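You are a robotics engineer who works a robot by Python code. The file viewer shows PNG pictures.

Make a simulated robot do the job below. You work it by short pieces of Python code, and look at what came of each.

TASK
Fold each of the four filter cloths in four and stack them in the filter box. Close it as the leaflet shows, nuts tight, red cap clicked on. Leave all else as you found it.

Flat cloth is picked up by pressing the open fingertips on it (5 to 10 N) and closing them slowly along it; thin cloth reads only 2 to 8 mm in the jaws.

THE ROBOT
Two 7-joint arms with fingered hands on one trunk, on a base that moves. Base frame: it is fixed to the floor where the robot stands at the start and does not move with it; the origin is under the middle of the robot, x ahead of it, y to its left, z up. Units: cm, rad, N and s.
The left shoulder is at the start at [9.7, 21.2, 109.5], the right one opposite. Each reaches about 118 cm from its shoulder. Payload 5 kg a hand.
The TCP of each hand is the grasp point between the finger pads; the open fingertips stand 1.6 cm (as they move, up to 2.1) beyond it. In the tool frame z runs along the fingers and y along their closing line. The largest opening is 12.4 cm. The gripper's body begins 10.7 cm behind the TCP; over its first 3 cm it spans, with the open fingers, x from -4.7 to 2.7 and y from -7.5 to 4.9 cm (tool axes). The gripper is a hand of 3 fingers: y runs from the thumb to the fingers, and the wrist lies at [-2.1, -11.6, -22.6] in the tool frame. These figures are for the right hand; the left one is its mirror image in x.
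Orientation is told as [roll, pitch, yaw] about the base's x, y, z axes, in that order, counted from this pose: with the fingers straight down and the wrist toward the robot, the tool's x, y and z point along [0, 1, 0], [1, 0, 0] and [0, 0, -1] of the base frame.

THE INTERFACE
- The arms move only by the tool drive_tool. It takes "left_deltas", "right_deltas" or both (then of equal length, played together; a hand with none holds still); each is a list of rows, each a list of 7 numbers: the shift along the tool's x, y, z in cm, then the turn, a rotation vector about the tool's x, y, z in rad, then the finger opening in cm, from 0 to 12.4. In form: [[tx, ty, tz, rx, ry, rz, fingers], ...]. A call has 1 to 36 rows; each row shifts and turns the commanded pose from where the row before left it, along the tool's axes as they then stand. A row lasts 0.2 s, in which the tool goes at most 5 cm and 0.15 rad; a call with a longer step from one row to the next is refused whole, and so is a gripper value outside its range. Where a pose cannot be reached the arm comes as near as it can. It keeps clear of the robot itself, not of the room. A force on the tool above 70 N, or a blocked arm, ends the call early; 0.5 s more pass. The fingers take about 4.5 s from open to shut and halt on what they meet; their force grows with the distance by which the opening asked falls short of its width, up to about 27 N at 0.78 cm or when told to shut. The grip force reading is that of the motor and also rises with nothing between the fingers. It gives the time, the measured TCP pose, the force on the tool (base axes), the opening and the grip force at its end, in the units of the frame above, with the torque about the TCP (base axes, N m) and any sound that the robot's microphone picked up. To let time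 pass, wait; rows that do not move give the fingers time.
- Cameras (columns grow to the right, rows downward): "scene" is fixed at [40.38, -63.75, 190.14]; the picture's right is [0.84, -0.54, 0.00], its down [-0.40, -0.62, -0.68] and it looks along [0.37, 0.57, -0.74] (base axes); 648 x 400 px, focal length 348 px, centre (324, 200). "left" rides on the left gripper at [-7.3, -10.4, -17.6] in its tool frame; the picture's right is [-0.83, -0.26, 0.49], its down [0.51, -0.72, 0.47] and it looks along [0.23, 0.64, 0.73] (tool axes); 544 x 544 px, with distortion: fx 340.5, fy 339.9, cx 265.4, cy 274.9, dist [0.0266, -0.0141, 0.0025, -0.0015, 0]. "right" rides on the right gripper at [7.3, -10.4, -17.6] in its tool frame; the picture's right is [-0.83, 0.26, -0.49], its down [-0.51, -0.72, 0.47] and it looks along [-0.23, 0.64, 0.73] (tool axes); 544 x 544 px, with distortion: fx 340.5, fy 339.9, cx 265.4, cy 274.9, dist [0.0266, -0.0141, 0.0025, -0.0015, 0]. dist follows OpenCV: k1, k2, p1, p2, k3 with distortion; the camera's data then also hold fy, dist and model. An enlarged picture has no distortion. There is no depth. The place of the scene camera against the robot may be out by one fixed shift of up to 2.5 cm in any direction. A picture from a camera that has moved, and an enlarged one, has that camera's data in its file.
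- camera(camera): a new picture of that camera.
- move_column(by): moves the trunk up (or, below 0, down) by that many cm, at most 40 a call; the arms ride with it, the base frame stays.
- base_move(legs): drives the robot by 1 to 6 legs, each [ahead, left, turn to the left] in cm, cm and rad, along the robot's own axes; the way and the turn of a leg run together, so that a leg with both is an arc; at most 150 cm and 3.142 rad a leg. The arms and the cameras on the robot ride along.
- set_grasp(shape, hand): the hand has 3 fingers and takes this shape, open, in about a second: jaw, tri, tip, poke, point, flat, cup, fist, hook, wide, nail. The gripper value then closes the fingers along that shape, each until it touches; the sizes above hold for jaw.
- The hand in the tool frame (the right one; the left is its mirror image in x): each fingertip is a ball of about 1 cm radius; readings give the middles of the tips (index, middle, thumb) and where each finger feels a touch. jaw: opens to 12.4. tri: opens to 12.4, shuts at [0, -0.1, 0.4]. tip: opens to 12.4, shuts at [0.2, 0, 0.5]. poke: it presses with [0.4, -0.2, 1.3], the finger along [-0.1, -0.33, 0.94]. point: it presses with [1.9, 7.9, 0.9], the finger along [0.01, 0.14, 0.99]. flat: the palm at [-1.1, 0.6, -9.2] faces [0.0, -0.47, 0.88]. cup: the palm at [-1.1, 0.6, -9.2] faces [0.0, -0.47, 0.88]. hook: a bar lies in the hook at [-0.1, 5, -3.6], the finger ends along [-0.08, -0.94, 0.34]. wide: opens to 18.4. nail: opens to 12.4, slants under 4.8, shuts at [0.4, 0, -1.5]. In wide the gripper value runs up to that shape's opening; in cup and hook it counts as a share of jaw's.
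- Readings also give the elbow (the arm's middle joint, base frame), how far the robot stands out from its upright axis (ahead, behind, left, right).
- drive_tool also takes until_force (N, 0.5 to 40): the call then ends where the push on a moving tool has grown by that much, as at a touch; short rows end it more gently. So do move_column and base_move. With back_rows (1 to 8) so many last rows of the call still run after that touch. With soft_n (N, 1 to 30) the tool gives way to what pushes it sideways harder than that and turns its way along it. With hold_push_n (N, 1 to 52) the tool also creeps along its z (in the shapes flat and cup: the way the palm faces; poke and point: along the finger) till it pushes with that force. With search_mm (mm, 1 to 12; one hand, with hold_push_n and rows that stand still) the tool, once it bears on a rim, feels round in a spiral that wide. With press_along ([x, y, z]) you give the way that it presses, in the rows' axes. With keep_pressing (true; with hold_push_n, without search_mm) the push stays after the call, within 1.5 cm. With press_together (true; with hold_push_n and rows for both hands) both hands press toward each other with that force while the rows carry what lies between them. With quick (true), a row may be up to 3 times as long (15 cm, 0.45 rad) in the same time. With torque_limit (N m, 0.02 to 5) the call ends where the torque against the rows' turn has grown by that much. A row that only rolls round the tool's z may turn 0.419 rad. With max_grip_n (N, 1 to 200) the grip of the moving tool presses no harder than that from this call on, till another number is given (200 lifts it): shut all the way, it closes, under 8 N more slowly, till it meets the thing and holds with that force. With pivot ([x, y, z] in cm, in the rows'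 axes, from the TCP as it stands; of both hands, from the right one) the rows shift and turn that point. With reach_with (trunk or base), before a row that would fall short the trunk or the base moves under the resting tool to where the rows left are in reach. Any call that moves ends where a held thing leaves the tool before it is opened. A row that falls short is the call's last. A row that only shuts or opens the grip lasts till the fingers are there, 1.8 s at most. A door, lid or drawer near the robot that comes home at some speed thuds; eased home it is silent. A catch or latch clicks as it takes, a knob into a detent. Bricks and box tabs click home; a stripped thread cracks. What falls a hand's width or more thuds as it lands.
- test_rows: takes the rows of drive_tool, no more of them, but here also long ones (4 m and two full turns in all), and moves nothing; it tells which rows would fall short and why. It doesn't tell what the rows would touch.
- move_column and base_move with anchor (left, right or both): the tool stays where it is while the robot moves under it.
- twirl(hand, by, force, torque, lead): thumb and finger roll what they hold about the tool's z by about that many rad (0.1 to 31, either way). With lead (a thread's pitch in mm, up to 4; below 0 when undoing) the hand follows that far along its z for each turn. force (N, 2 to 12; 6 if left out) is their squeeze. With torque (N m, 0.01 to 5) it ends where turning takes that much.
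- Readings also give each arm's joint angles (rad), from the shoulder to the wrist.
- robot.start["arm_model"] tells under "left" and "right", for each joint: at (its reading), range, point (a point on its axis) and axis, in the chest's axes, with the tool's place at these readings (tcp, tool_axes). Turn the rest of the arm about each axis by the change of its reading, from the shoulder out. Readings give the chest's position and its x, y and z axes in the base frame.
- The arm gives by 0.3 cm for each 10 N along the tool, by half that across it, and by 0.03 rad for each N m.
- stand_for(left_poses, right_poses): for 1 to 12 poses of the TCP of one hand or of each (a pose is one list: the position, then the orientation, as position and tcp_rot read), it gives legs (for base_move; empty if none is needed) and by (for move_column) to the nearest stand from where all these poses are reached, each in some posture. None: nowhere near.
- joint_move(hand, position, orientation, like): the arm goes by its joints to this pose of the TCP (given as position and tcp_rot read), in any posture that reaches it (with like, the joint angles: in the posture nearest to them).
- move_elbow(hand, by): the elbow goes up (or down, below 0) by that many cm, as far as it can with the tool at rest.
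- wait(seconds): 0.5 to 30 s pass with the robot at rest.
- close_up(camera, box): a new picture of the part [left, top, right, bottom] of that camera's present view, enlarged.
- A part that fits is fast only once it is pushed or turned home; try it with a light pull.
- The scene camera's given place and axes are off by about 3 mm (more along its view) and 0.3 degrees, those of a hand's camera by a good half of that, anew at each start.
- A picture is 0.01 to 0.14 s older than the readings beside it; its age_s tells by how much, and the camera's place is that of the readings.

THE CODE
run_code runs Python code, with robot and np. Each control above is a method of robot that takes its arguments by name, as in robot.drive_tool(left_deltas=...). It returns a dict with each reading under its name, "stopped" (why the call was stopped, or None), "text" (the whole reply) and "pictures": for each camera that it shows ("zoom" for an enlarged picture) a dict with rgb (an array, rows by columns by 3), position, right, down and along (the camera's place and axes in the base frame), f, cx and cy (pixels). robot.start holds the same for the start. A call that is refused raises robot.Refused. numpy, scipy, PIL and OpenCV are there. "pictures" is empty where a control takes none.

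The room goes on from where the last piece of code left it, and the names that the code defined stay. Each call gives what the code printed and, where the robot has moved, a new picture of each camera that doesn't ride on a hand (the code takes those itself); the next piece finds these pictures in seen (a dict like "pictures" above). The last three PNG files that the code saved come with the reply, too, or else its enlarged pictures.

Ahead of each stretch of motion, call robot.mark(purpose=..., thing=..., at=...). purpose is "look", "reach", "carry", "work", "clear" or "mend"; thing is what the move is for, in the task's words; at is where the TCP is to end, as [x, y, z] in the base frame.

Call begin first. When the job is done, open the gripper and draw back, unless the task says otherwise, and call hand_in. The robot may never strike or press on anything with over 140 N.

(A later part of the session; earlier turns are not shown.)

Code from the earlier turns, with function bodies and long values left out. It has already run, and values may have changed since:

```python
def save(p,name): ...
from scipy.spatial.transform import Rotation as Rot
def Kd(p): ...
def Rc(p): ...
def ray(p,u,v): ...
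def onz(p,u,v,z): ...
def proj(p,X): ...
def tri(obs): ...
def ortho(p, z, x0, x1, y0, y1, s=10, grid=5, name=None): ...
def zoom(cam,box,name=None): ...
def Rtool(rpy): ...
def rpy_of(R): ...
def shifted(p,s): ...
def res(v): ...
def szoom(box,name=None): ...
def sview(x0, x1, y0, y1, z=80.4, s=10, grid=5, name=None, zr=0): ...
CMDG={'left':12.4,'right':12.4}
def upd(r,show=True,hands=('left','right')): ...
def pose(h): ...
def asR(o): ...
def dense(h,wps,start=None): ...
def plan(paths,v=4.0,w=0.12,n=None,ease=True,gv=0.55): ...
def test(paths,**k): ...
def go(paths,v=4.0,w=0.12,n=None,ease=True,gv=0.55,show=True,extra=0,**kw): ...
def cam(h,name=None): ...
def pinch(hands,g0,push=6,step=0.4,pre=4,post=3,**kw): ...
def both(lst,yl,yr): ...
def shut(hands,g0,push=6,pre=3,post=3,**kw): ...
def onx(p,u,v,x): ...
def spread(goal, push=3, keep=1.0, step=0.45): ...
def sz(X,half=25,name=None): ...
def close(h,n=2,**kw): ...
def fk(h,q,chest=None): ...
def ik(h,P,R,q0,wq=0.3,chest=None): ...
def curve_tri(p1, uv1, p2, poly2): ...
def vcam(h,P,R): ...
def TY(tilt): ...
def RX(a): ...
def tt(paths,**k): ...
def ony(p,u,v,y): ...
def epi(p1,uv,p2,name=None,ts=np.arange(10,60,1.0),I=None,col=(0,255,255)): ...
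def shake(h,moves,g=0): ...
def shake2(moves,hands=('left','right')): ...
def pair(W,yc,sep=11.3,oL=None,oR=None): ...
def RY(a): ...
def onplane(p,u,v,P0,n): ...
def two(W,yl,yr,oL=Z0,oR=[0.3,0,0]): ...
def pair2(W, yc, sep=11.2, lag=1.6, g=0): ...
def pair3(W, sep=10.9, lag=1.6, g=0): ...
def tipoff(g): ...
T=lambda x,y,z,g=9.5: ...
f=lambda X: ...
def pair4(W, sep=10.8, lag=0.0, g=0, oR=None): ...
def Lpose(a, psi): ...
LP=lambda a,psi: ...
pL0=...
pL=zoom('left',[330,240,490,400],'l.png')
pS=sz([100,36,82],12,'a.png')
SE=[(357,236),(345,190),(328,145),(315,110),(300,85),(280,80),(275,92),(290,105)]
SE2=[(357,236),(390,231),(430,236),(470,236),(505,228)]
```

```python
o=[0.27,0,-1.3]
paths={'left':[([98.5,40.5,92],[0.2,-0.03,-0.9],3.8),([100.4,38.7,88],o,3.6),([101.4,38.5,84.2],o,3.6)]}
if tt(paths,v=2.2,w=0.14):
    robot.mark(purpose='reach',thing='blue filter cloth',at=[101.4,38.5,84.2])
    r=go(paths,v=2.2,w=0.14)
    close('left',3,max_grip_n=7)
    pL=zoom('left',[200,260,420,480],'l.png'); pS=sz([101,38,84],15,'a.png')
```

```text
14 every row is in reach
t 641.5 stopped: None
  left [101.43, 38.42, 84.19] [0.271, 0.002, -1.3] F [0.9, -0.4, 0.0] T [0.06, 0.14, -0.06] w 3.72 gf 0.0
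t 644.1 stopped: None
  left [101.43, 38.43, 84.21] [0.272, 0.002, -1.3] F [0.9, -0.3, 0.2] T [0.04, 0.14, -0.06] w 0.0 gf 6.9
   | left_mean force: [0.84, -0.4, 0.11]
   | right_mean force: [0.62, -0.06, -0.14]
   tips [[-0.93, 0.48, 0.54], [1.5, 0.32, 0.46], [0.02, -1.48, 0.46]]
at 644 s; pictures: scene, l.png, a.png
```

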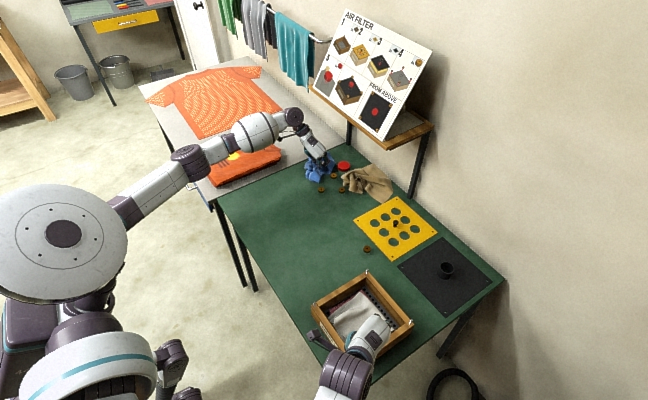

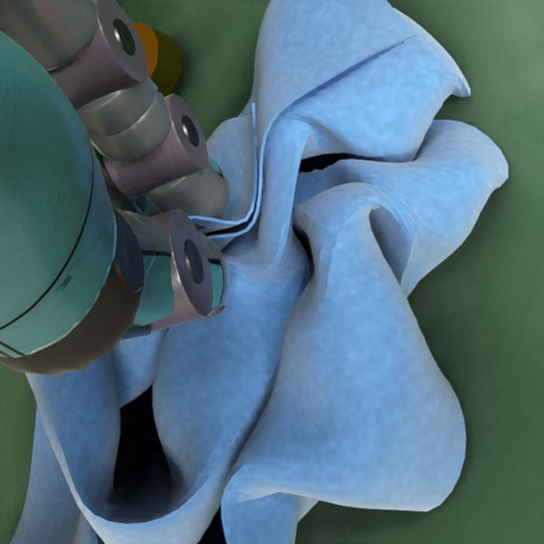

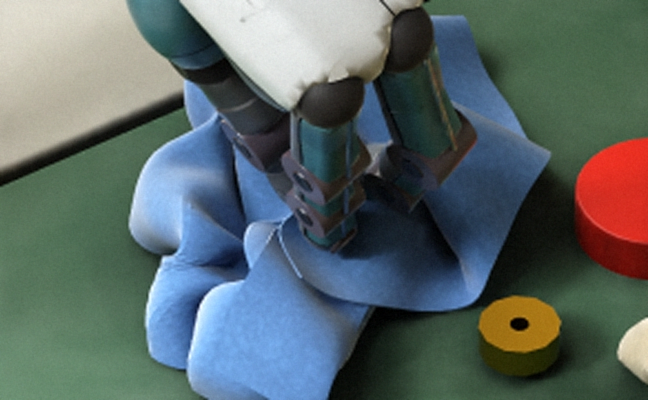

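```python
paths={'left':[([99.5,39.5,90],[0.25,0,-1.2],0),([92,40.5,102],[0.15,0,-0.9],0),([82,37,116],[0,0,-0.5],0),([75,20,121],[-0.2,0,-0.2],0),([72,7,121],[-0.3,0,0],0)],
       'right':[([66.3,-37.5,99.5],[0.35,-0.1,0.1],4),([67,-35,101],[0.55,-0.05,0.05],4),([68,-30,104],[0.85,0,0],4),([69,-23,106],[1.1,0,0],4),([70,-17,107],[1.3,0,0],4)]}
if tt(paths,v=3.5):
    robot.mark(purpose='carry',thing='blue filter cloth',at=[72,7,121])
    r=go(paths,v=3.5,extra=3)
    pS=sz([72,7,102],40,'a.png'); pR=cam('right','r.png'); pL=cam('left','l.png')
```

```text
22 every row is in reach
t 649.2 stopped: None
  left [71.93, 7.0, 120.92] [-0.3, 0.0, -0.003] F [1.2, -0.4, 0.4] T [0.1, 0.23, -0.06] w 0.0 gf 6.9
  right [69.95, -17.04, 107.03] [1.297, 0.003, 0.005] F [1.4, -0.8, -1.0] T [0.16, 0.0, 0.24] w 4.03 gf 0.1
   | left_mean force: [0.84, -0.39, 0.2]
   | right_mean force: [1.62, -0.97, -0.84]
at 650 s; pictures: scene, a.png, r.png, l.png
```

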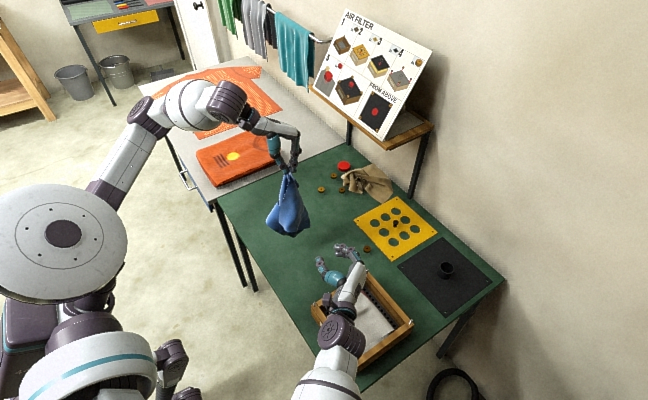

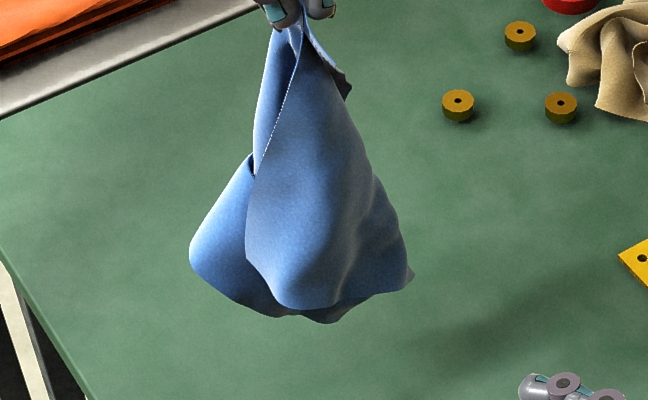

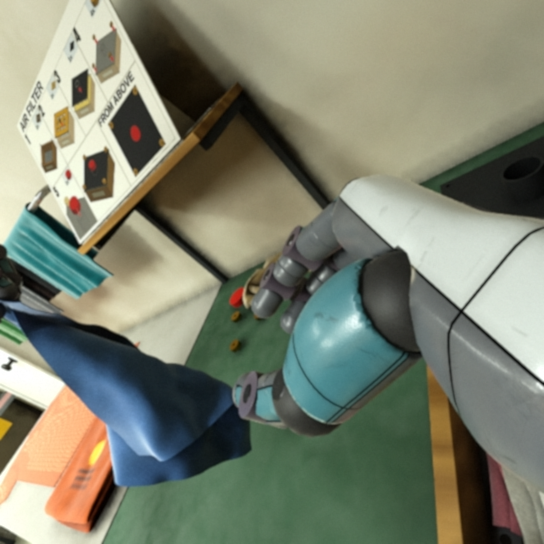

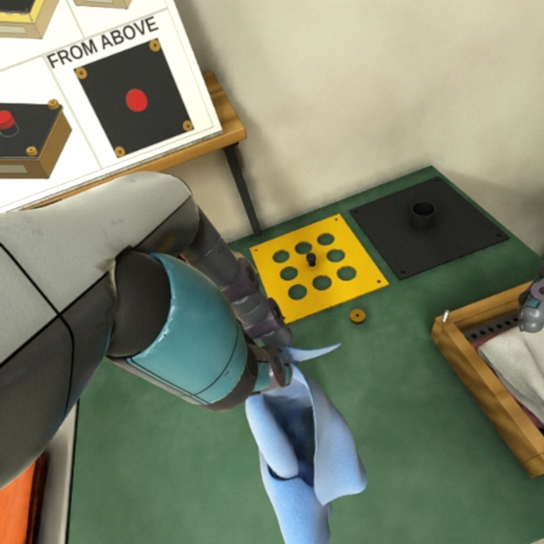

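```python
pS=sz([72,7,108],26,'a.png'); pR=zoom('right',[0,260,260,520],'r.png'); pL=zoom('left',[210,320,434,544],'l.png')
```

```text
at 652 s; pictures: a.png, r.png, l.png
```

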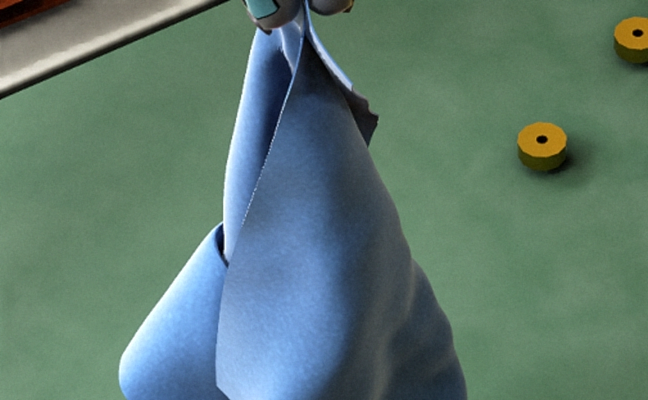

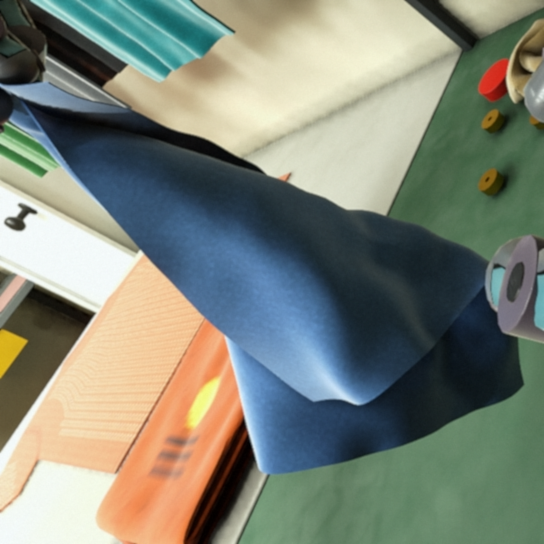

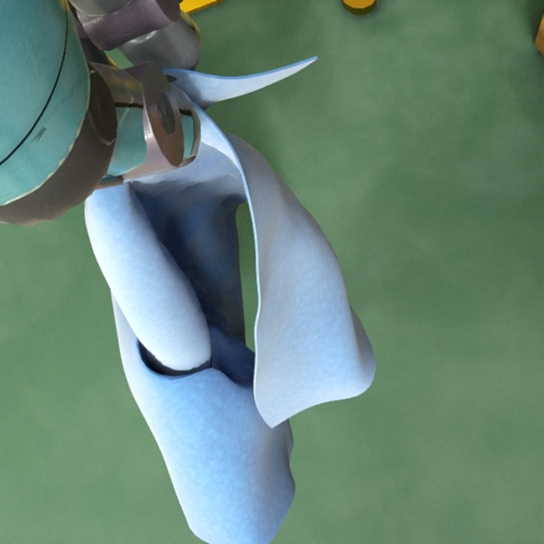

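```python
PL,RL=pose('left')
C2=tri([(pS,218,385),(pR,313,401),(pL,272,427)]);print(C2,np.linalg.norm(C2[0]-PL))
C1=tri([(pS,352,90),(pR,130,108),(pL,317,57)]);print(C1,np.linalg.norm(C1[0]-PL))
F=tri([(pR,362,405),(pL,374,378)]);print('fold',F)
for uv in [(80,180),(160,275),(240,345)]: print(curve_tri(pR,uv,pL,[(200,115),(235,150),(255,230),(258,320),(255,395),(272,427)]),curve_tri(pR,uv,pS,[(300,50),(275,140),(250,210),(228,265),(217,320),(218,385)]))
```

```text
(array([66.28,  7.81, 99.21]), [0.1, 0.2, 0.14]) 22.447336156912105
(array([ 72.27,   2.83, 116.74]), [1.19, 0.87, 0.75]) 5.917977260963671
fold (array([66.5 ,  3.2 , 99.03]), [0.05, 0.05])
(array([ 69.8,   5.5, 115.4]), 0.0, array([247., 197.])) (array([ 69.9,   6. , 115.4]), 0.0, array([283., 110.]))
(array([ 68.1,   6.5, 110. ]), 0.0, array([258., 309.])) (array([ 68.1,   6.6, 109.9]), 0.0, array([248., 215.]))
(array([ 67.2,   7.5, 104.5]), 0.0, array([256., 376.])) (array([ 67.4,   8.5, 104.1]), 0.0, array([223., 288.]))
at 652 s; pictures: none, as the robot has not moved
```

```python
for z in (115.4,112.5,110,105,100):
    E=[onz(pL,u,v,z) for u,v in [(240,140),(275,172),(310,220),(340,270),(365,335),(375,375)]]
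    print(z,[e[:2].round(1) for e in E])
    print('   scene right silhouette',[onz(pS,u,v,z)[:2].round(1) for u,v in [(345,100),(370,160),(400,220),(412,280),(390,380)]])
```

```text
115.4 [array([71.4,  5.1]), array([70.2,  4.5]), array([68.6,  4.1]), array([67.1,  3.8]), array([65.5,  3.9]), array([64.6,  4. ])]
   scene right silhouette [array([72.2,  5.2]), array([71.4,  1.8]), array([70.8, -1.5]), array([69.6, -4.3]), array([66.6, -8. ])]
112.5 [array([72.6,  5.1]), array([71.2,  4.4]), array([69.4,  3.9]), array([67.8,  3.6]), array([66. ,  3.7]), array([65. ,  3.9])]
   scene right silhouette [array([73.5,  7.8]), array([72.7,  4.4]), array([72. ,  0.9]), array([70.8, -2. ]), array([67.6, -5.8])]
110 [array([73.6,  5. ]), array([72.1,  4.3]), array([70.1,  3.8]), array([68.3,  3.5]), array([66.4,  3.5]), array([65.3,  3.7])]
   scene right silhouette [array([74.6, 10.1]), array([73.8,  6.5]), array([73.1,  3. ]), array([71.9, -0.1]), array([68.6, -4. ])]
105 [array([75.7,  5. ]), array([73.8,  4.1]), array([71.6,  3.5]), array([69.5,  3.1]), array([67.2,  3.2]), array([65.9,  3.4])]
   scene right silhouette [array([76.9, 14.7]), array([76. , 10.9]), array([75.3,  7.1]), array([74. ,  3.8]), array([70.4, -0.3])]
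100 [array([77.7,  4.9]), array([75.6,  3.9]), array([73. ,  3.2]), array([70.6,  2.8]), array([68. ,  2.9]), array([66.5,  3.2])]
   scene right silhouette [array([79.2, 19.2]), array([78.2, 15.2]), array([77.4, 11.2]), array([76. ,  7.7]), array([72.3,  3.3])]
at 652 s; pictures: none, as the robot has not moved
```

```python
for yw in (-0.5,-0.8,-1.1):
  for rl in (1.0,1.3):
    print(yw,rl,end=' ');tt({'right':[([68,-14,110],[1.2,0,yw/2],3),([72,-8,113],[rl,0,yw],3),([72,-10,101],[rl,0,yw],3)]},v=4)
tt({'left':[([73,0,122],[-0.1,0,0.8],0),([74,-4,122],[0,0,1.6],0)]})
```

```text
-0.5 1.0 10 right hand would fall short: row 5, 6 (row 5: joint 2, 5 at its end (1 is at the shoulder); short by 1.3 cm and 0.052 rad; another posture of the arm reaches the last pose; with reach_with the robot looks for a place from which the rows are in reach)
-0.5 1.3 10 right hand would fall short: row 6 (row 6: joint 2, 5 at its end (1 is at the shoulder); short by 1.0 cm and 0.052 rad; another posture of the arm reaches the last pose; with reach_with the robot looks for a place from which the rows are in reach)
-0.8 1.0 12 right hand would fall short: row 6, 7, 8 (row 6: joint 2, 5 at its end (1 is at the shoulder); short by 2.6 cm and 0.122 rad; another posture of the arm reaches the last pose; with reach_with the robot looks for a place from which the rows are in reach)
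-0.8 1.3 12 right hand would fall short: row 6, 7, 8 (row 6: joint 2, 5 at its end (1 is at the shoulder); short by 1.9 cm and 0.087 rad; another posture of the arm reaches the last pose; with reach_with the robot looks for a place from which the rows are in reach)
-1.1 1.0 15 right hand would fall short: row 6, 7, 8, 9, 10, 11 (row 6: joint 2, 5 at its end (1 is at the shoulder); short by 0.5 cm and 0.052 rad; another posture of the arm reaches the last pose; with reach_with the robot looks for a place from which the rows are in re
-1.1 1.3 14 right hand would fall short: row 6, 7, 8, 9, 10 (row 6: joint 2, 5 at its end (1 is at the shoulder); short by 0.9 cm and 0.087 rad; another posture of the arm reaches the last pose; with reach_with the robot looks for a place from which the rows are in reach)
16 left hand would fall short: row 14, 15 (row 14: joint 1, 6 at its end (1 is at the shoulder); short by 0.4 cm and 0.105 rad; the last pose is in reach with the trunk moved by 5.0 cm; with reach_with the robot looks for a place from which the rows are in reach)
at 652 s; pictures: scene
```

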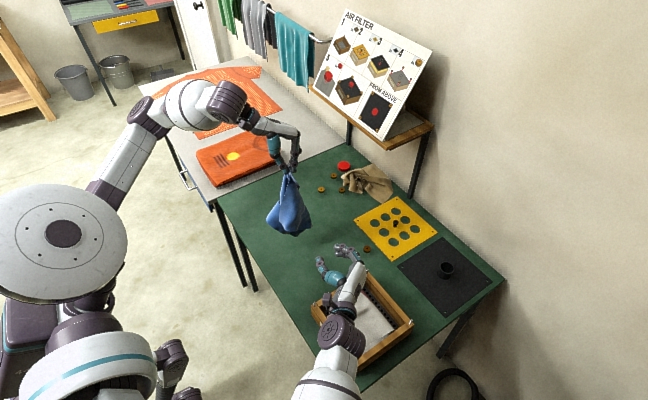

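```python
pR=zoom('right',[0,280,110,390],'r.png');pL=zoom('left',[260,320,360,420],'l.png');pS=sz([73,4,117],10,'a.png')
```

```text
at 652 s; pictures: r.png, l.png, a.png
```

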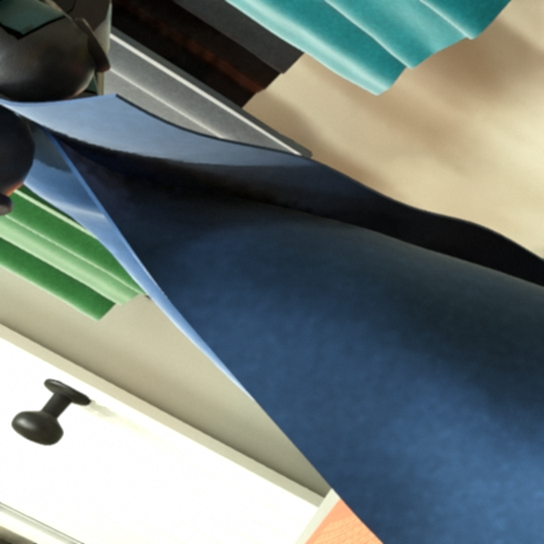

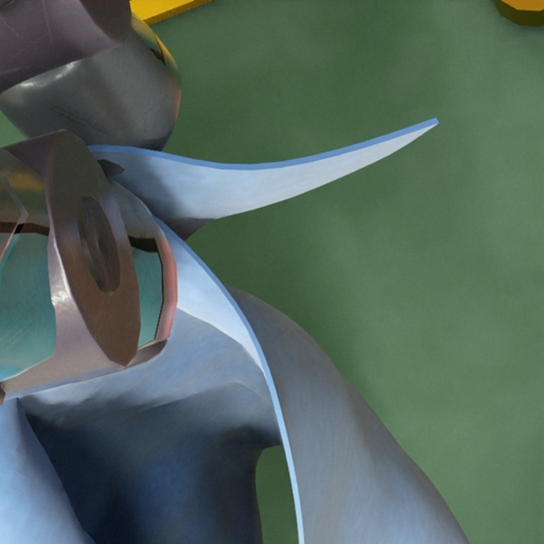

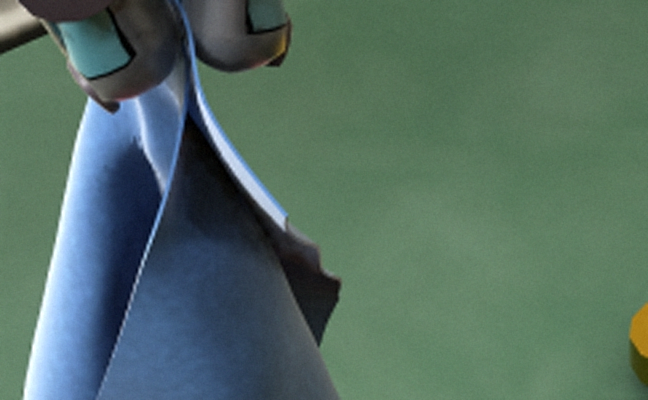

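```python
C1=tri([(pR,117,95),(pL,438,120),(pS,287,215)]);print(C1,np.linalg.norm(C1[0]-PL))
for uv in [(170,124),(240,143),(310,158),(385,196)]: print(curve_tri(pR,uv,pL,[(438,120),(380,160),(300,195),(215,218),(185,240)]),curve_tri(pR,uv,pS,[(287,215),(300,235),(318,245),(323,272),(340,283),(335,310),(320,345)]))
for uv in [(60,100),(20,102)]: print('top',curve_tri(pR,uv,pL,[(438,120),(340,148),(250,165),(170,158),(95,147)]))
for uv in [(70,150),(140,275),(240,385)]: print('C2 edge',curve_tri(pR,uv,pL,[(160,222),(220,285),(265,360),(290,450),(303,544)]))
```

```text
(array([ 71.42,   2.41, 119.02]), [0.21, 0.03, 0.2]) 4.9951747713468055
(array([ 71.8,   2.6, 118.1]), 0.0, array([416., 135.])) (array([ 71.7,   2.5, 118.1]), 0.0, array([313., 242.]))
(array([ 72.2,   2.8, 117. ]), 0.0, array([397., 148.])) (array([ 72.1,   2.4, 117. ]), 0.0, array([334., 279.]))
(array([ 72.6,   2.8, 115.9]), 0.0, array([385., 157.])) (array([ 72.7,   3.3, 115.8]), 0.09, array([339., 283.]))
(array([ 73.4,   4.3, 114.2]), 0.0, array([279., 201.])) (array([ 73.5,   4.8, 114.1]), 0.06, array([339., 283.]))
top (array([ 71.1,   2.5, 119.6]), 0.0, array([438., 120.]))
top (array([ 70.9,   3.1, 120.1]), 0.0, array([393., 133.]))
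C2 edge (array([ 71.5,   5.9, 119. ]), 0.06, array([160., 222.]))
C2 edge (array([ 70.1,   5.4, 116.7]), 0.0, array([269., 375.]))
C2 edge (array([ 69.3,   5.6, 114.1]), 0.01, array([297., 501.]))
at 652 s; pictures: none, as the robot has not moved
```

```python
o=[0.95,-0.2,-0.05];Ro=Rtool(o);Pg=np.array([72.1,3.5,118.1])
paths={'right':[([70.5,-8,117],[1.15,-0.1,0],3.2),(Pg-4.5*Ro[:,2],o,2.6),(Pg,o,2.2)]}
if tt(paths,v=2.8):
    robot.mark(purpose='reach',thing='blue filter cloth',at=list(Pg))
    r=go(paths,v=2.8)
    pR=zoom('right',[180,250,350,420],'r.png');pL=zoom('left',[250,310,380,440],'l.png');pS=sz([73,4,117],10,'a.png')
```

```text
12 right hand would fall short: row 10, 11 (row 10: joint 2, 5 at its end (1 is at the shoulder); short by 0.7 cm and 0.017 rad; another posture of the arm reaches the last pose; with reach_with the robot looks for a place from which the rows are in reach)
at 652 s; pictures: scene
```

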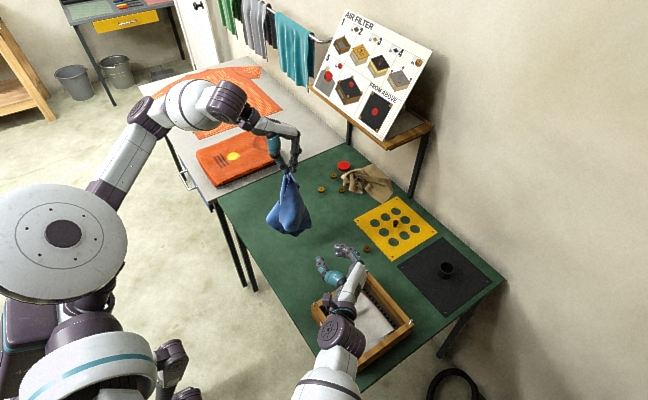

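```python
Rz=Rot.from_rotvec([0,0,0.2]).as_matrix();PL2=PL+[0,-9,0];RL2=Rz@RL
Pg2=PL2+Rz@(Pg-PL);Ro2=Rz@Ro
paths={'left':[(PL+[0,-7,0],Rot.from_rotvec([0,0,0.15]).as_matrix()@RL,0),(PL2,RL2,0),(PL2,RL2,0)],
       'right':[([71.5,-14,117],[1.15,-0.1,0.1],3.2),(Pg2-4.5*Ro2[:,2],Ro2,2.6),(Pg2-2.5*Ro2[:,2],Ro2,2.4)]}
if tt(paths,v=2.2):
    robot.mark(purpose='reach',thing='blue filter cloth',at=list(Pg2))
    r=go(paths,v=2.2,extra=1)
    pR=zoom('right',[180,250,350,420],'r.png');pL=zoom('left',[250,310,380,440],'l.png');pS=sz([73,-5,117],10,'a.png')
```

```text
11 every row is in reach
t 654.8 stopped: None
  left [71.97, -1.98, 120.98] [-0.3, -0.002, 0.196] F [1.3, -0.2, 0.2] T [0.05, 0.23, -0.06] w 0.0 gf 7.1
  right [72.85, -7.5, 119.61] [0.951, -0.204, 0.147] F [0.9, -0.8, -0.5] T [0.1, 0.06, 0.15] w 2.51 gf 0.0
at 656 s; pictures: scene, r.png, l.png, a.png
```

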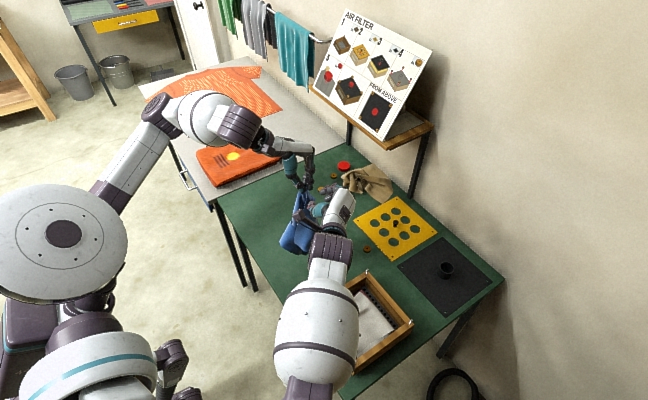

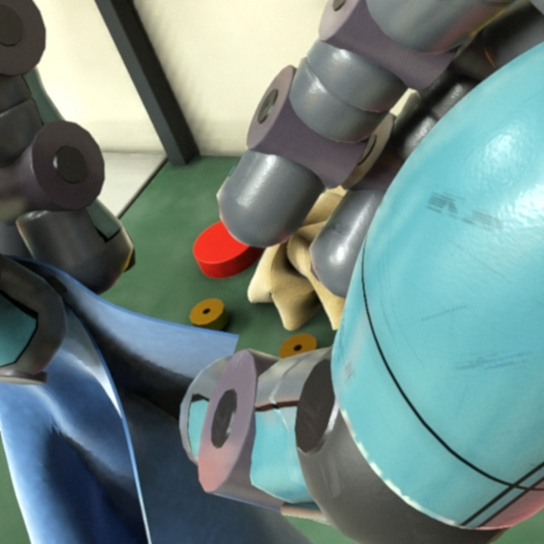

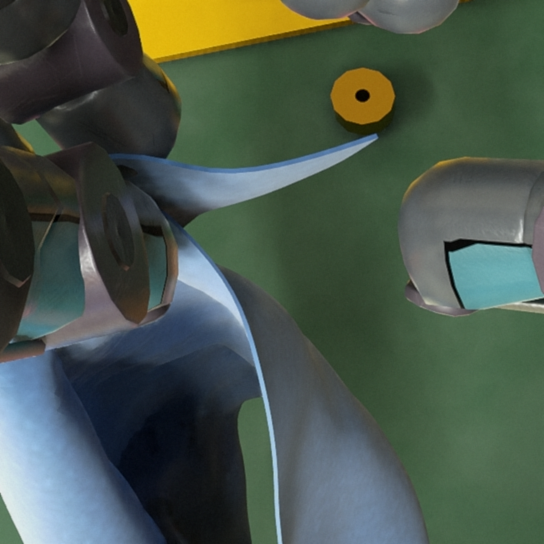

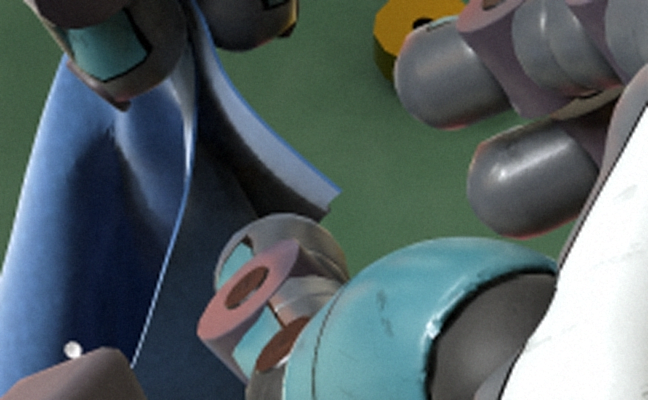

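```python
P,R=pose('right');X=tri([(pR,238,335),(pL,377,135),(pS,342,192)]);c=R.T@(X[0]-P);print(X,c)
tgt=P+R@(c+[-0.2,0.25,1.75])
r=go({'right':[(tgt,R,2.2)]},v=1.3)
close('right',3,max_grip_n=7)
pR=zoom('right',[180,250,350,420],'r.png');pL=zoom('left',[250,310,380,440],'l.png');pS=sz([73,-5,117],10,'a.png')
```

```text
(array([ 72.26,  -6.6 , 119.34]), [0.14, 0.06, 0.11]) [ 0.43 -0.49  0.9 ]
t 657.4 stopped: None
  right [72.59, -5.28, 118.22] [0.951, -0.204, 0.147] F [1.0, -1.1, -0.5] T [0.12, 0.06, 0.17] w 2.32 gf 0.1
t 659.5 stopped: None
  right [72.53, -5.22, 118.2] [0.951, -0.204, 0.147] F [0.9, -1.0, -0.4] T [0.1, 0.06, 0.16] w 0.0 gf 7.3
   | left_mean force: [1.0, -0.32, 0.34]
   | right_mean force: [0.95, -0.92, -0.61]
   tips [[0.77, 0.28, 0.55], [-1.6, -0.03, 0.44], [-0.21, -1.31, 0.53]]
at 660 s; pictures: scene, r.png, l.png, a.png
```

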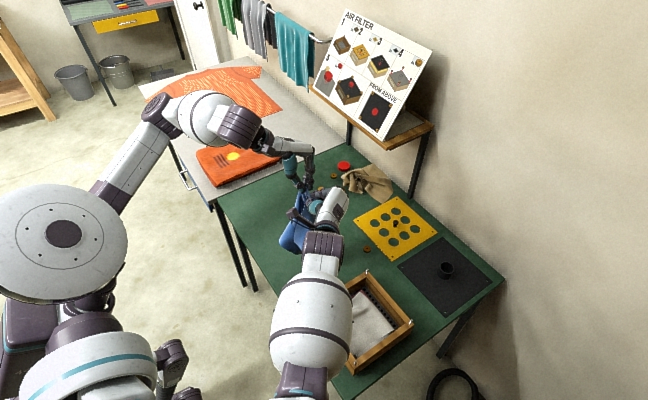

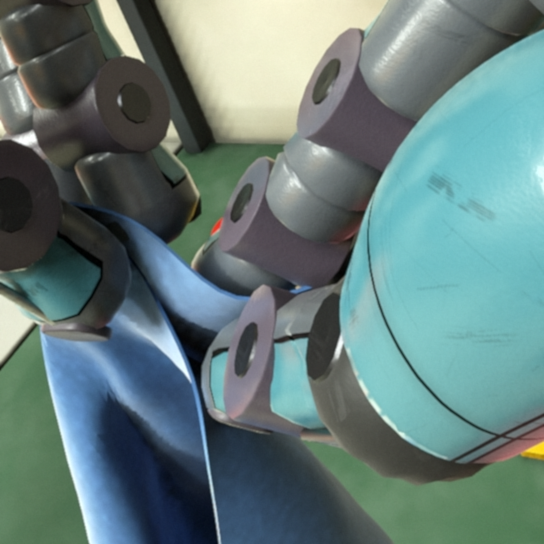

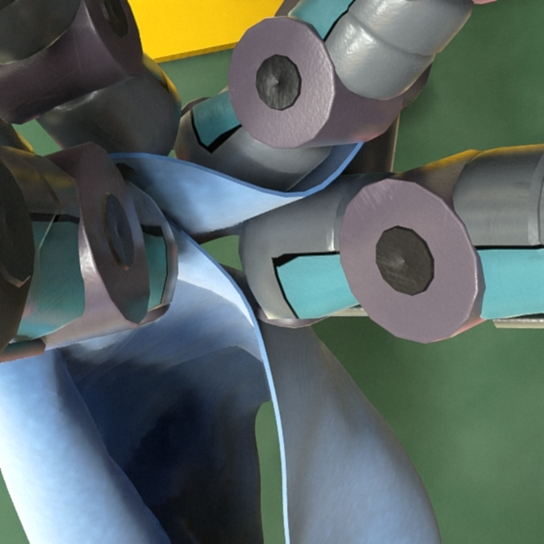

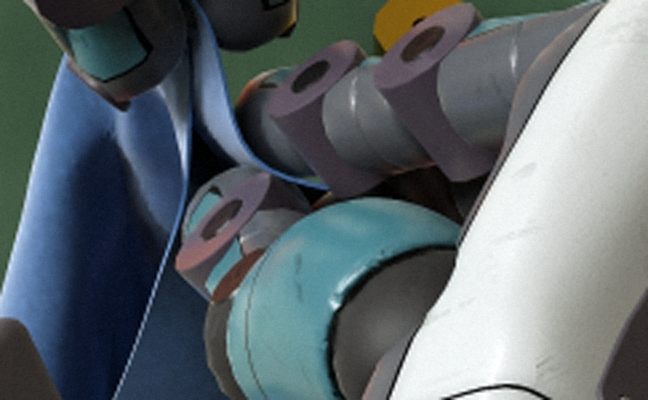

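```python
robot.mark(purpose='reach',thing='blue filter cloth',at=[72,14,108])
r=robot.drive_tool(left_deltas=[[0,0,0,0,0,0,1.8]]);upd(r);CMDG['left']=1.8
paths={'left':[([72,1.5,123.5],[-0.4,0,0.2],2.5),([72,10,118],[-0.85,0,0.1],3.2),([71,14,108],[-1.3,0,0],3.5)],
       'right':[([72.5,-5.6,119],[0.92,-0.18,0.14],0),([72,-7,122],[0.75,-0.08,0.08],0),([71,-8,124],[0.6,0,0],0)]}
if tt(paths,v=3,w=0.14):
    r=go(paths,v=3,w=0.14,extra=4)
    pS=sz([71,-6,102],42,'a.png'); pR=cam('right','r.png'); pL=cam('left','l.png')
```

```text
t 661.4 stopped: None
  left [71.98, -1.96, 120.98] [-0.3, -0.002, 0.196] F [1.0, -0.5, 0.4] T [0.11, 0.2, 0.0] w 1.75 gf 0.1
  right [72.52, -5.21, 118.19] [0.951, -0.204, 0.147] F [0.9, -1.0, -0.6] T [0.12, 0.04, 0.17] w 0.0 gf 6.9
   | left_mean force: [1.0, -0.36, 0.41]
   | right_mean force: [1.01, -0.91, -0.58]
10 every row is in reach
t 664.5 stopped: None
  left [70.95, 14.0, 107.94] [-1.306, -0.002, 0.005] F [1.1, -0.4, 0.5] T [0.1, 0.1, -0.15] w 3.34 gf 0.0
  right [71.03, -8.03, 124.03] [0.604, -0.002, 0.002] F [1.0, -0.5, -0.5] T [0.06, 0.12, 0.11] w 0.0 gf 6.9
   | left_mean force: [1.01, -0.29, 0.41]
   | right_mean force: [0.81, -0.6, -0.59]
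at 665 s; pictures: scene, a.png, r.png, l.png
```

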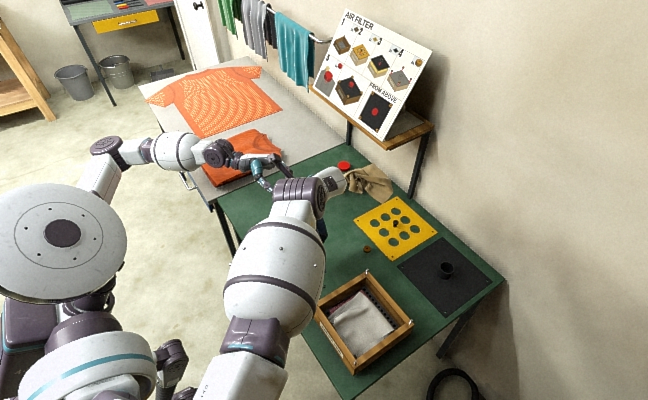

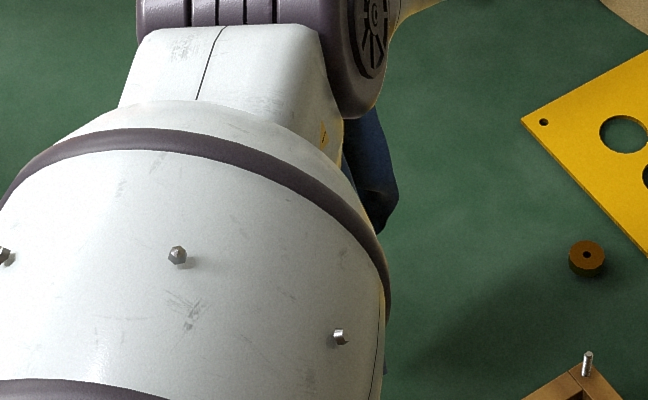

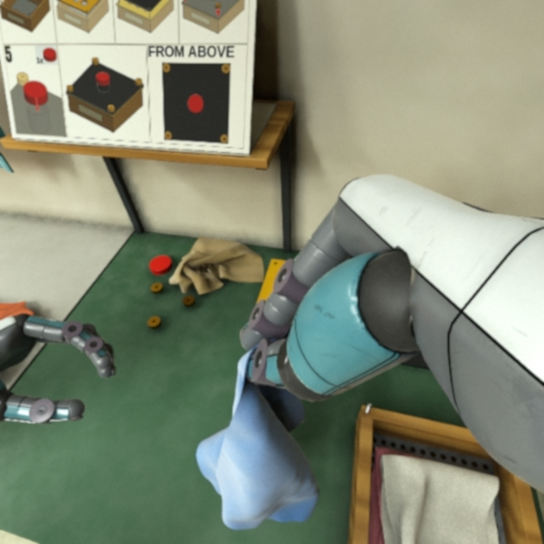

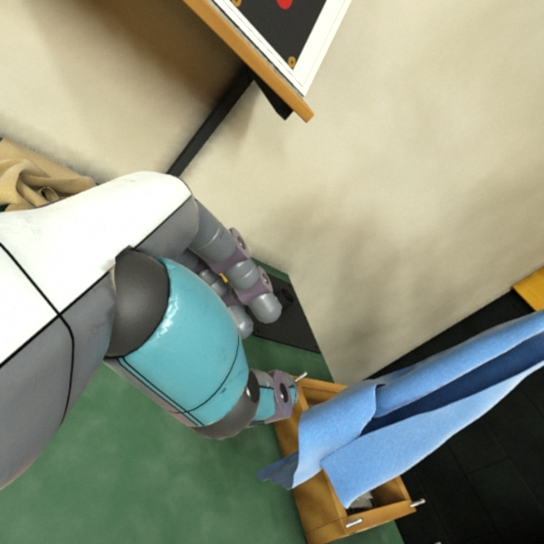

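```python
pL=zoom('left',[254,254,544,544],'l.png');pR=zoom('right',[160,340,360,540],'r.png');pL2=zoom('left',[250,370,410,530],'a.png')
```

```text
at 668 s; pictures: l.png, r.png, a.png
```

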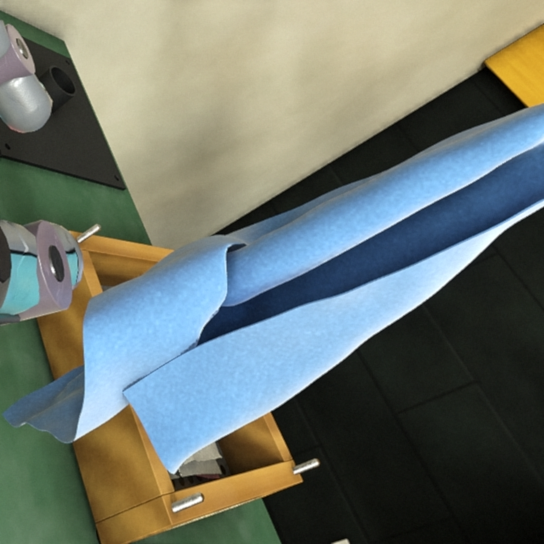

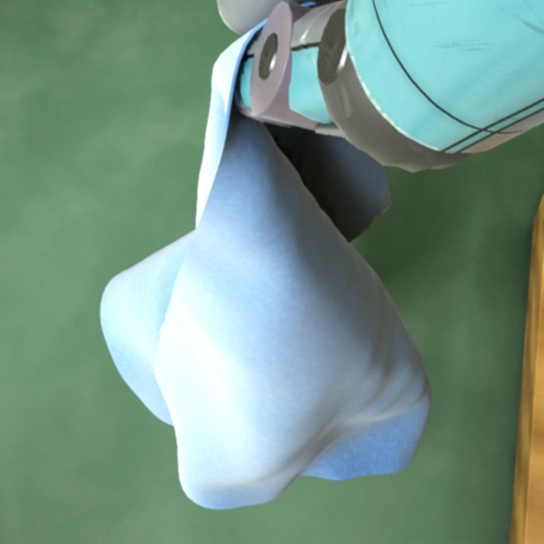

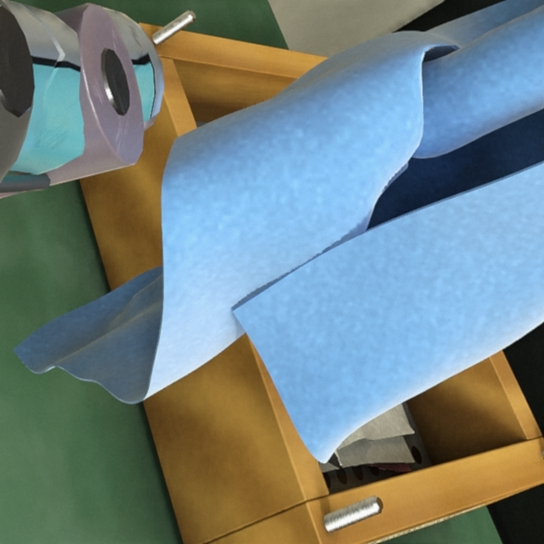

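```python
PR,RR=pose('right')
def atdist(p,u,v,C,d):
    o_,r_=ray(p,u,v);b=r_@(o_-C);c=(o_-C)@(o_-C)-d*d;s=np.sqrt(max(b*b-c,0));return o_+(-b-s)*r_,o_+(-b+s)*r_
for d in (26.5,27,27.5,28): print(d,atdist(pL,124,393,PR,d))
print('fold',curve_tri(pL,(174,474),pR,[(160,350),(180,480),(215,508),(270,500),(300,475),(400,472),(430,410)]))
sil=[(240,45),(215,70),(208,140),(197,230),(175,290),(158,350),(175,430),(180,480)]
for uv in [(540,202),(450,245),(350,290),(250,325),(190,350),(124,393)]: print(uv,curve_tri(pL,uv,pR,sil),ony(pL,*uv,-4).round(1))
```

```text
26.5 (array([ 64.43,  11.46, 107.33]), array([67.19, -0.78, 98.83]))
27 (array([ 64.14,  12.75, 108.23]), array([67.48, -2.07, 97.94]))
27.5 (array([ 63.89,  13.86, 109.  ]), array([67.73, -3.19, 97.16]))
28 (array([ 63.66,  14.87, 109.7 ]), array([67.96, -4.19, 96.46]))
fold (array([63.9, -5. , 97.3]), 0.16, array([215., 508.]))
(540, 202) (array([ 67.5,  -6. , 118.8]), 0.01, array([192., 242.])) [ 67.1  -4.  118.8]
(450, 245) (array([ 67.4,  -5. , 114.9]), 0.02, array([178., 282.])) [ 67.1  -4.  115.1]
(350, 290) (array([ 67.3,  -3.9, 110.4]), 0.0, array([166., 320.])) [ 67.4  -4.  110.4]
(250, 325) (array([ 67.7,  -2.8, 105.7]), 0.0, array([162., 338.])) [ 68.   -4.  105.2]
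(190, 350) (array([ 67.8,  -2.1, 102.5]), 0.02, array([159., 353.])) [ 68.3  -4.  101.5]
(124, 393) (array([67.4, -1.7, 98.2]), 0.01, array([166., 387.])) [67.9 -4.  96.6]
at 668 s; pictures: none, as the robot has not moved
```

```python
for z in (97,101,105):
    print(z,[onz(pR,u,v,z)[:2].round(1) for u,v in [(192,232),(130,268),(100,310),(115,370),(172,422),(158,350),(180,480),(215,508),(400,472),(430,410),(388,200),(350,238)]])
sil2=[(192,232),(130,268),(100,310),(115,370),(172,422)]
for uv in [(88,303),(228,242),(75,440),(85,365),(205,325)]: print(uv,curve_tri(pL,uv,pR,sil2))
print(ony(pL,3,415,-8),ony(pL,350,240,-4),ony(pL,350,205,-4))
```

```text
97 [array([74.1, -0.4]), array([71.8,  1.9]), array([69.8,  2.6]), array([67.7,  0.9]), array([66.4, -2.2]), array([68.9, -0.6]), array([64.6, -3.2]), array([64.1, -4.9]), array([ 67.2, -11.9]), array([ 69.6, -12.7]), array([77.8, -9.3]), array([75.6, -7.9])]
101 [array([72.9, -1.5]), array([70.8,  0.7]), array([69. ,  1.3]), array([67. , -0.2]), array([65.9, -3.1]), array([68.1, -1.6]), array([64.3, -4. ]), array([63.8, -5.5]), array([ 66.6, -11.9]), array([ 68.8, -12.6]), array([76.3, -9.5]), array([74.3, -8.2])]
105 [array([71.7, -2.5]), array([69.8, -0.5]), array([68.2,  0. ]), array([66.4, -1.3]), array([65.4, -3.9]), array([67.4, -2.6]), array([63.9, -4.8]), array([63.5, -6.1]), array([ 66. , -11.9]), array([ 68. , -12.6]), array([74.8, -9.8]), array([73. , -8.6])]
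(88, 303) (array([71.3,  0.9, 99.7]), 0.02, array([135., 265.]))
(228, 242) (array([ 71.4,  -2.8, 106.6]), 0.16, array([192., 232.]))
(75, 440) (array([66.6, -1.6, 94.3]), 0.15, array([172., 422.]))
(85, 365) (array([68.6,  1.4, 98.7]), 0.02, array([106., 332.]))
(205, 325) (array([ 68. ,  -0.1, 104.8]), 0.01, array([102., 318.]))
[71.16 -8.   83.27] [ 69.21  -4.   111.62] [ 70.55  -4.   112.51]
at 668 s; pictures: none, as the robot has not moved
```

```python
paths={'right':[([71,-7,124],[1.2,0,0.4],0)]}
if tt(paths,w=0.14):
    robot.mark(purpose='work',thing='blue filter cloth',at=[71,-7,124])
    r=go(paths,w=0.14)
    shake2([[5,0,0],[0,0,0],[-9,0,0],[-2,0,0],[9,0,0],[4,0,0],[-7,0,0],[0,0,0]],('right',))
    r=robot.wait(seconds=1.5);upd(r,show=False)
    pS=sz([71,-6,102],42,'a.png'); pR=cam('right','r.png'); pL=cam('left','l.png')
```

```text
7 every row is in reach
t 672.3 stopped: None
  right [71.01, -6.99, 124.0] [1.196, 0.006, 0.394] F [1.3, -1.0, -1.2] T [0.17, 0.09, 0.19] w 0.0 gf 6.9
t 674.5 stopped: None
  right [70.93, -7.01, 124.06] [1.202, 0.007, 0.401] F [0.6, -0.7, -0.9] T [0.11, 0.05, 0.09] w 0.0 gf 7.0
at 677 s; pictures: scene, a.png, r.png, l.png
```

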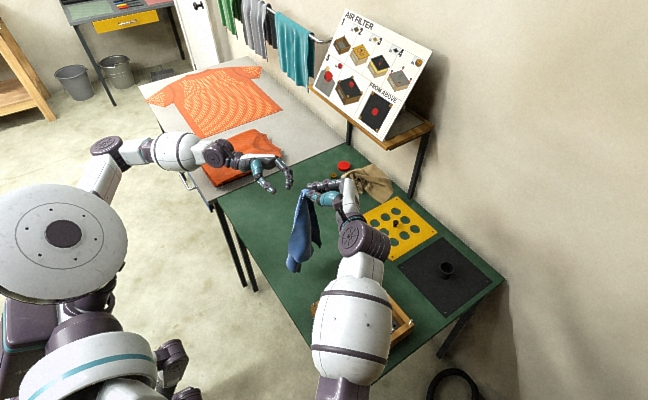

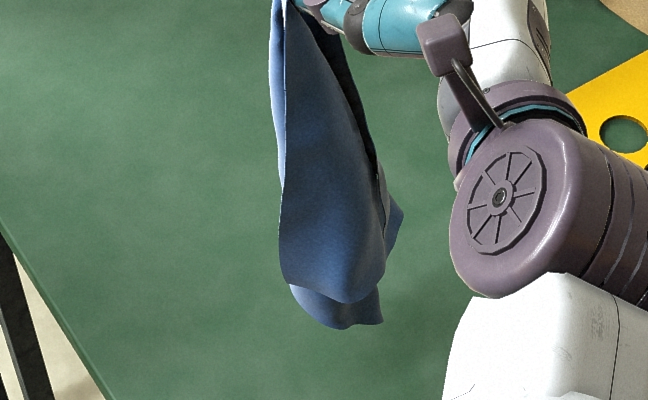

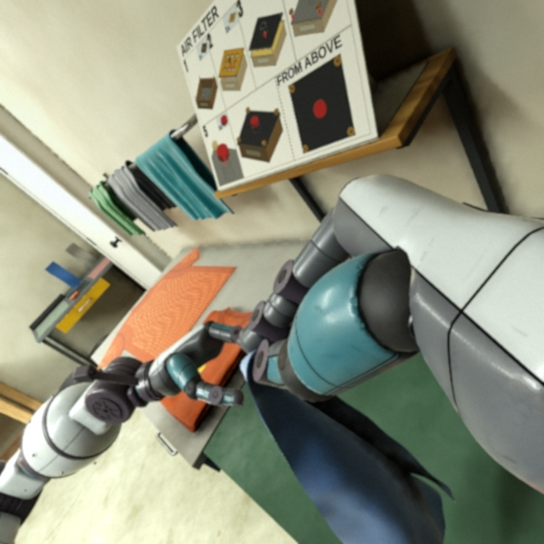

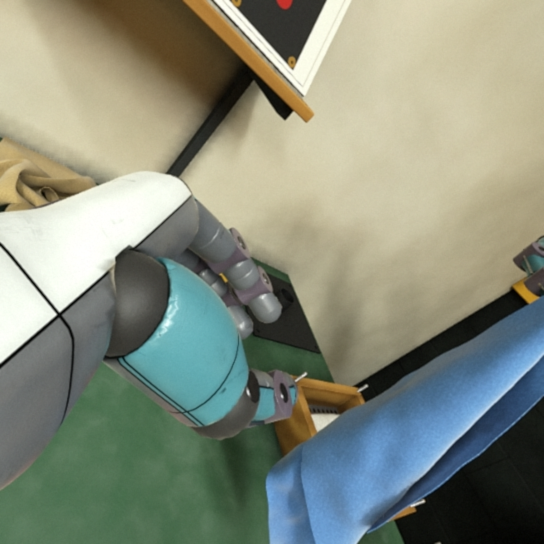

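```python
pL=zoom('left',[254,254,544,544],'l.png');pR=zoom('right',[230,320,460,544],'r.png');pS=szoom([250,175,355,280],'a.png')
```

```text
at 680 s; pictures: l.png, r.png, a.png
```

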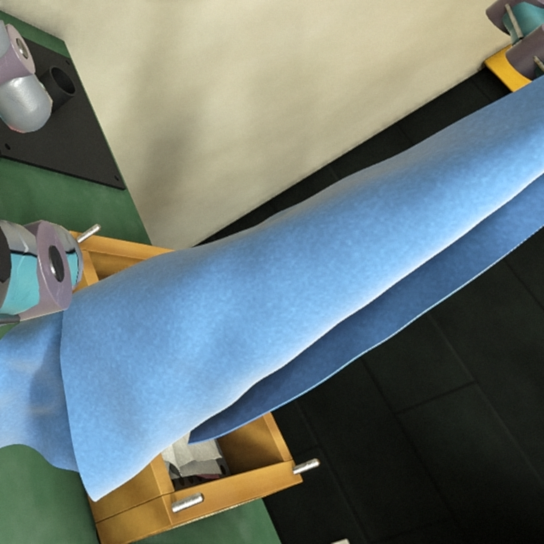

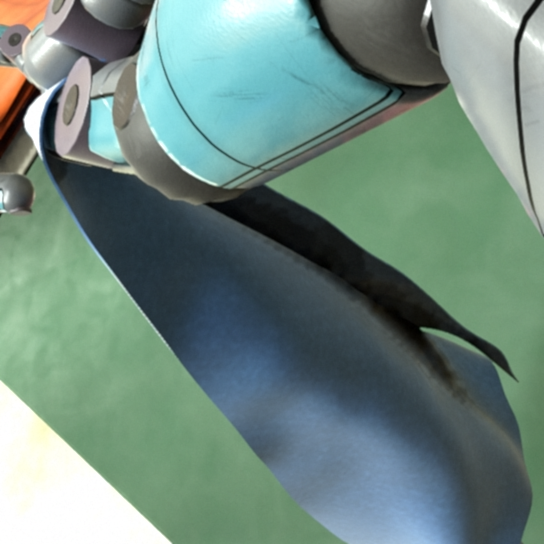

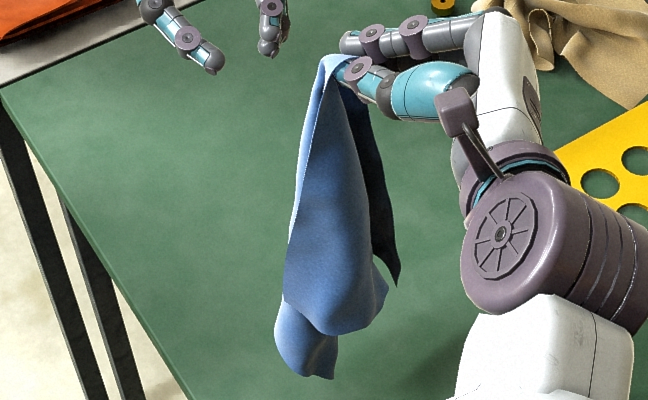

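```python
PR,RR=pose('right')
SE=[(325,75),(312,140),(300,200),(288,250),(283,297),(300,322),(335,336),(370,325)]
for uv in [(544,228),(450,295),(350,360),(270,412),(190,442)]:
    a=curve_tri(pL,uv,pS,SE);print(uv,a,np.linalg.norm(a[0]-PR).round(1))
for uv in [(283,297),(300,322),(335,336),(370,325),(388,290)]: print('side',uv,onz(pS,*uv,97).round(1),onz(pS,*uv,96).round(1))
SE2=[(315,90),(297,170),(285,250),(280,300),(274,335),(285,365),(305,378),(333,378)]
for uv in [(450,235),(330,335),(200,420),(95,500)]: print('big',uv,curve_tri(pL,uv,pS,SE2))
```

```text
(544, 228) (array([ 66.7,  -6.9, 118.2]), 0.01, array([313., 137.])) 7.2
(450, 295) (array([ 65.9,  -6.5, 113.5]), 0.02, array([304., 180.])) 11.7
(350, 360) (array([ 65.1,  -5.8, 108.2]), 0.02, array([294., 223.])) 16.9
(270, 412) (array([ 64.5,  -5.2, 103.6]), 0.0, array([287., 256.])) 21.5
(190, 442) (array([65.2, -8.6, 96.7]), 0.01, array([320., 330.])) 27.9
side (283, 297) [64.1 -4.3 97. ] [64.4 -3.6 96. ]
side (300, 322) [64.1 -7.2 97. ] [64.4 -6.6 96. ]
side (335, 336) [65.8 -9.8 97. ] [66.1 -9.3 96. ]
side (370, 325) [ 68.7 -10.5  97. ] [69.1 -9.9 96. ]
side (388, 290) [71.8 -8.4 97. ] [72.2 -7.8 96. ]
big (450, 235) (array([ 67.5,  -4.1, 115.3]), 0.02, array([305., 133.]))
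big (330, 335) (array([ 66.1,  -3.9, 108.6]), 0.02, array([293., 197.]))
big (200, 420) (array([ 65.2,  -3.2, 100.9]), 0.02, array([285., 254.]))
big (95, 500) (array([63.9, -3.2, 93.2]), 0.0, array([278., 315.]))
at 680 s; pictures: none, as the robot has not moved
```

```python
paths={'right':[([75,-7,124],[1.2,0,0.18],0),([78,-7,124],[1.2,0,0.0],0),([78,-7,124],[1.2,0,0.0],0)],
       'left':[([69,9,110.5],[-1.33,0,0.2],3.2),([69,4,112.5],[-1.35,0,0.4],3),([70,1,113.3],[-1.35,0,0.45],2.8)]}
if tt(paths,v=2):
    robot.mark(purpose='reach',thing='blue filter cloth',at=[73.5,-5.5,112])
    r=go(paths,v=2,extra=4)
    pS=sz([74,-4,108],26,'a.png'); pR=cam('right','r.png'); pL=zoom('left',[200,230,500,530],'l.png')
```

```text
9 every row is in reach
t 684.3 stopped: None
  right [78.01, -7.05, 124.06] [1.201, -0.002, 0.002] F [1.2, -1.0, -0.7] T [0.08, 0.04, 0.22] w 0.0 gf 7.5
  left [69.93, 0.94, 113.29] [-1.351, -0.005, 0.445] F [1.4, -0.4, 0.3] T [0.05, 0.11, -0.11] w 2.85 gf 0.0
   | left_mean force: [1.41, -0.42, 0.22]
   | right_mean force: [1.21, -0.93, -0.66]
at 685 s; pictures: scene, a.png, r.png, l.png
```

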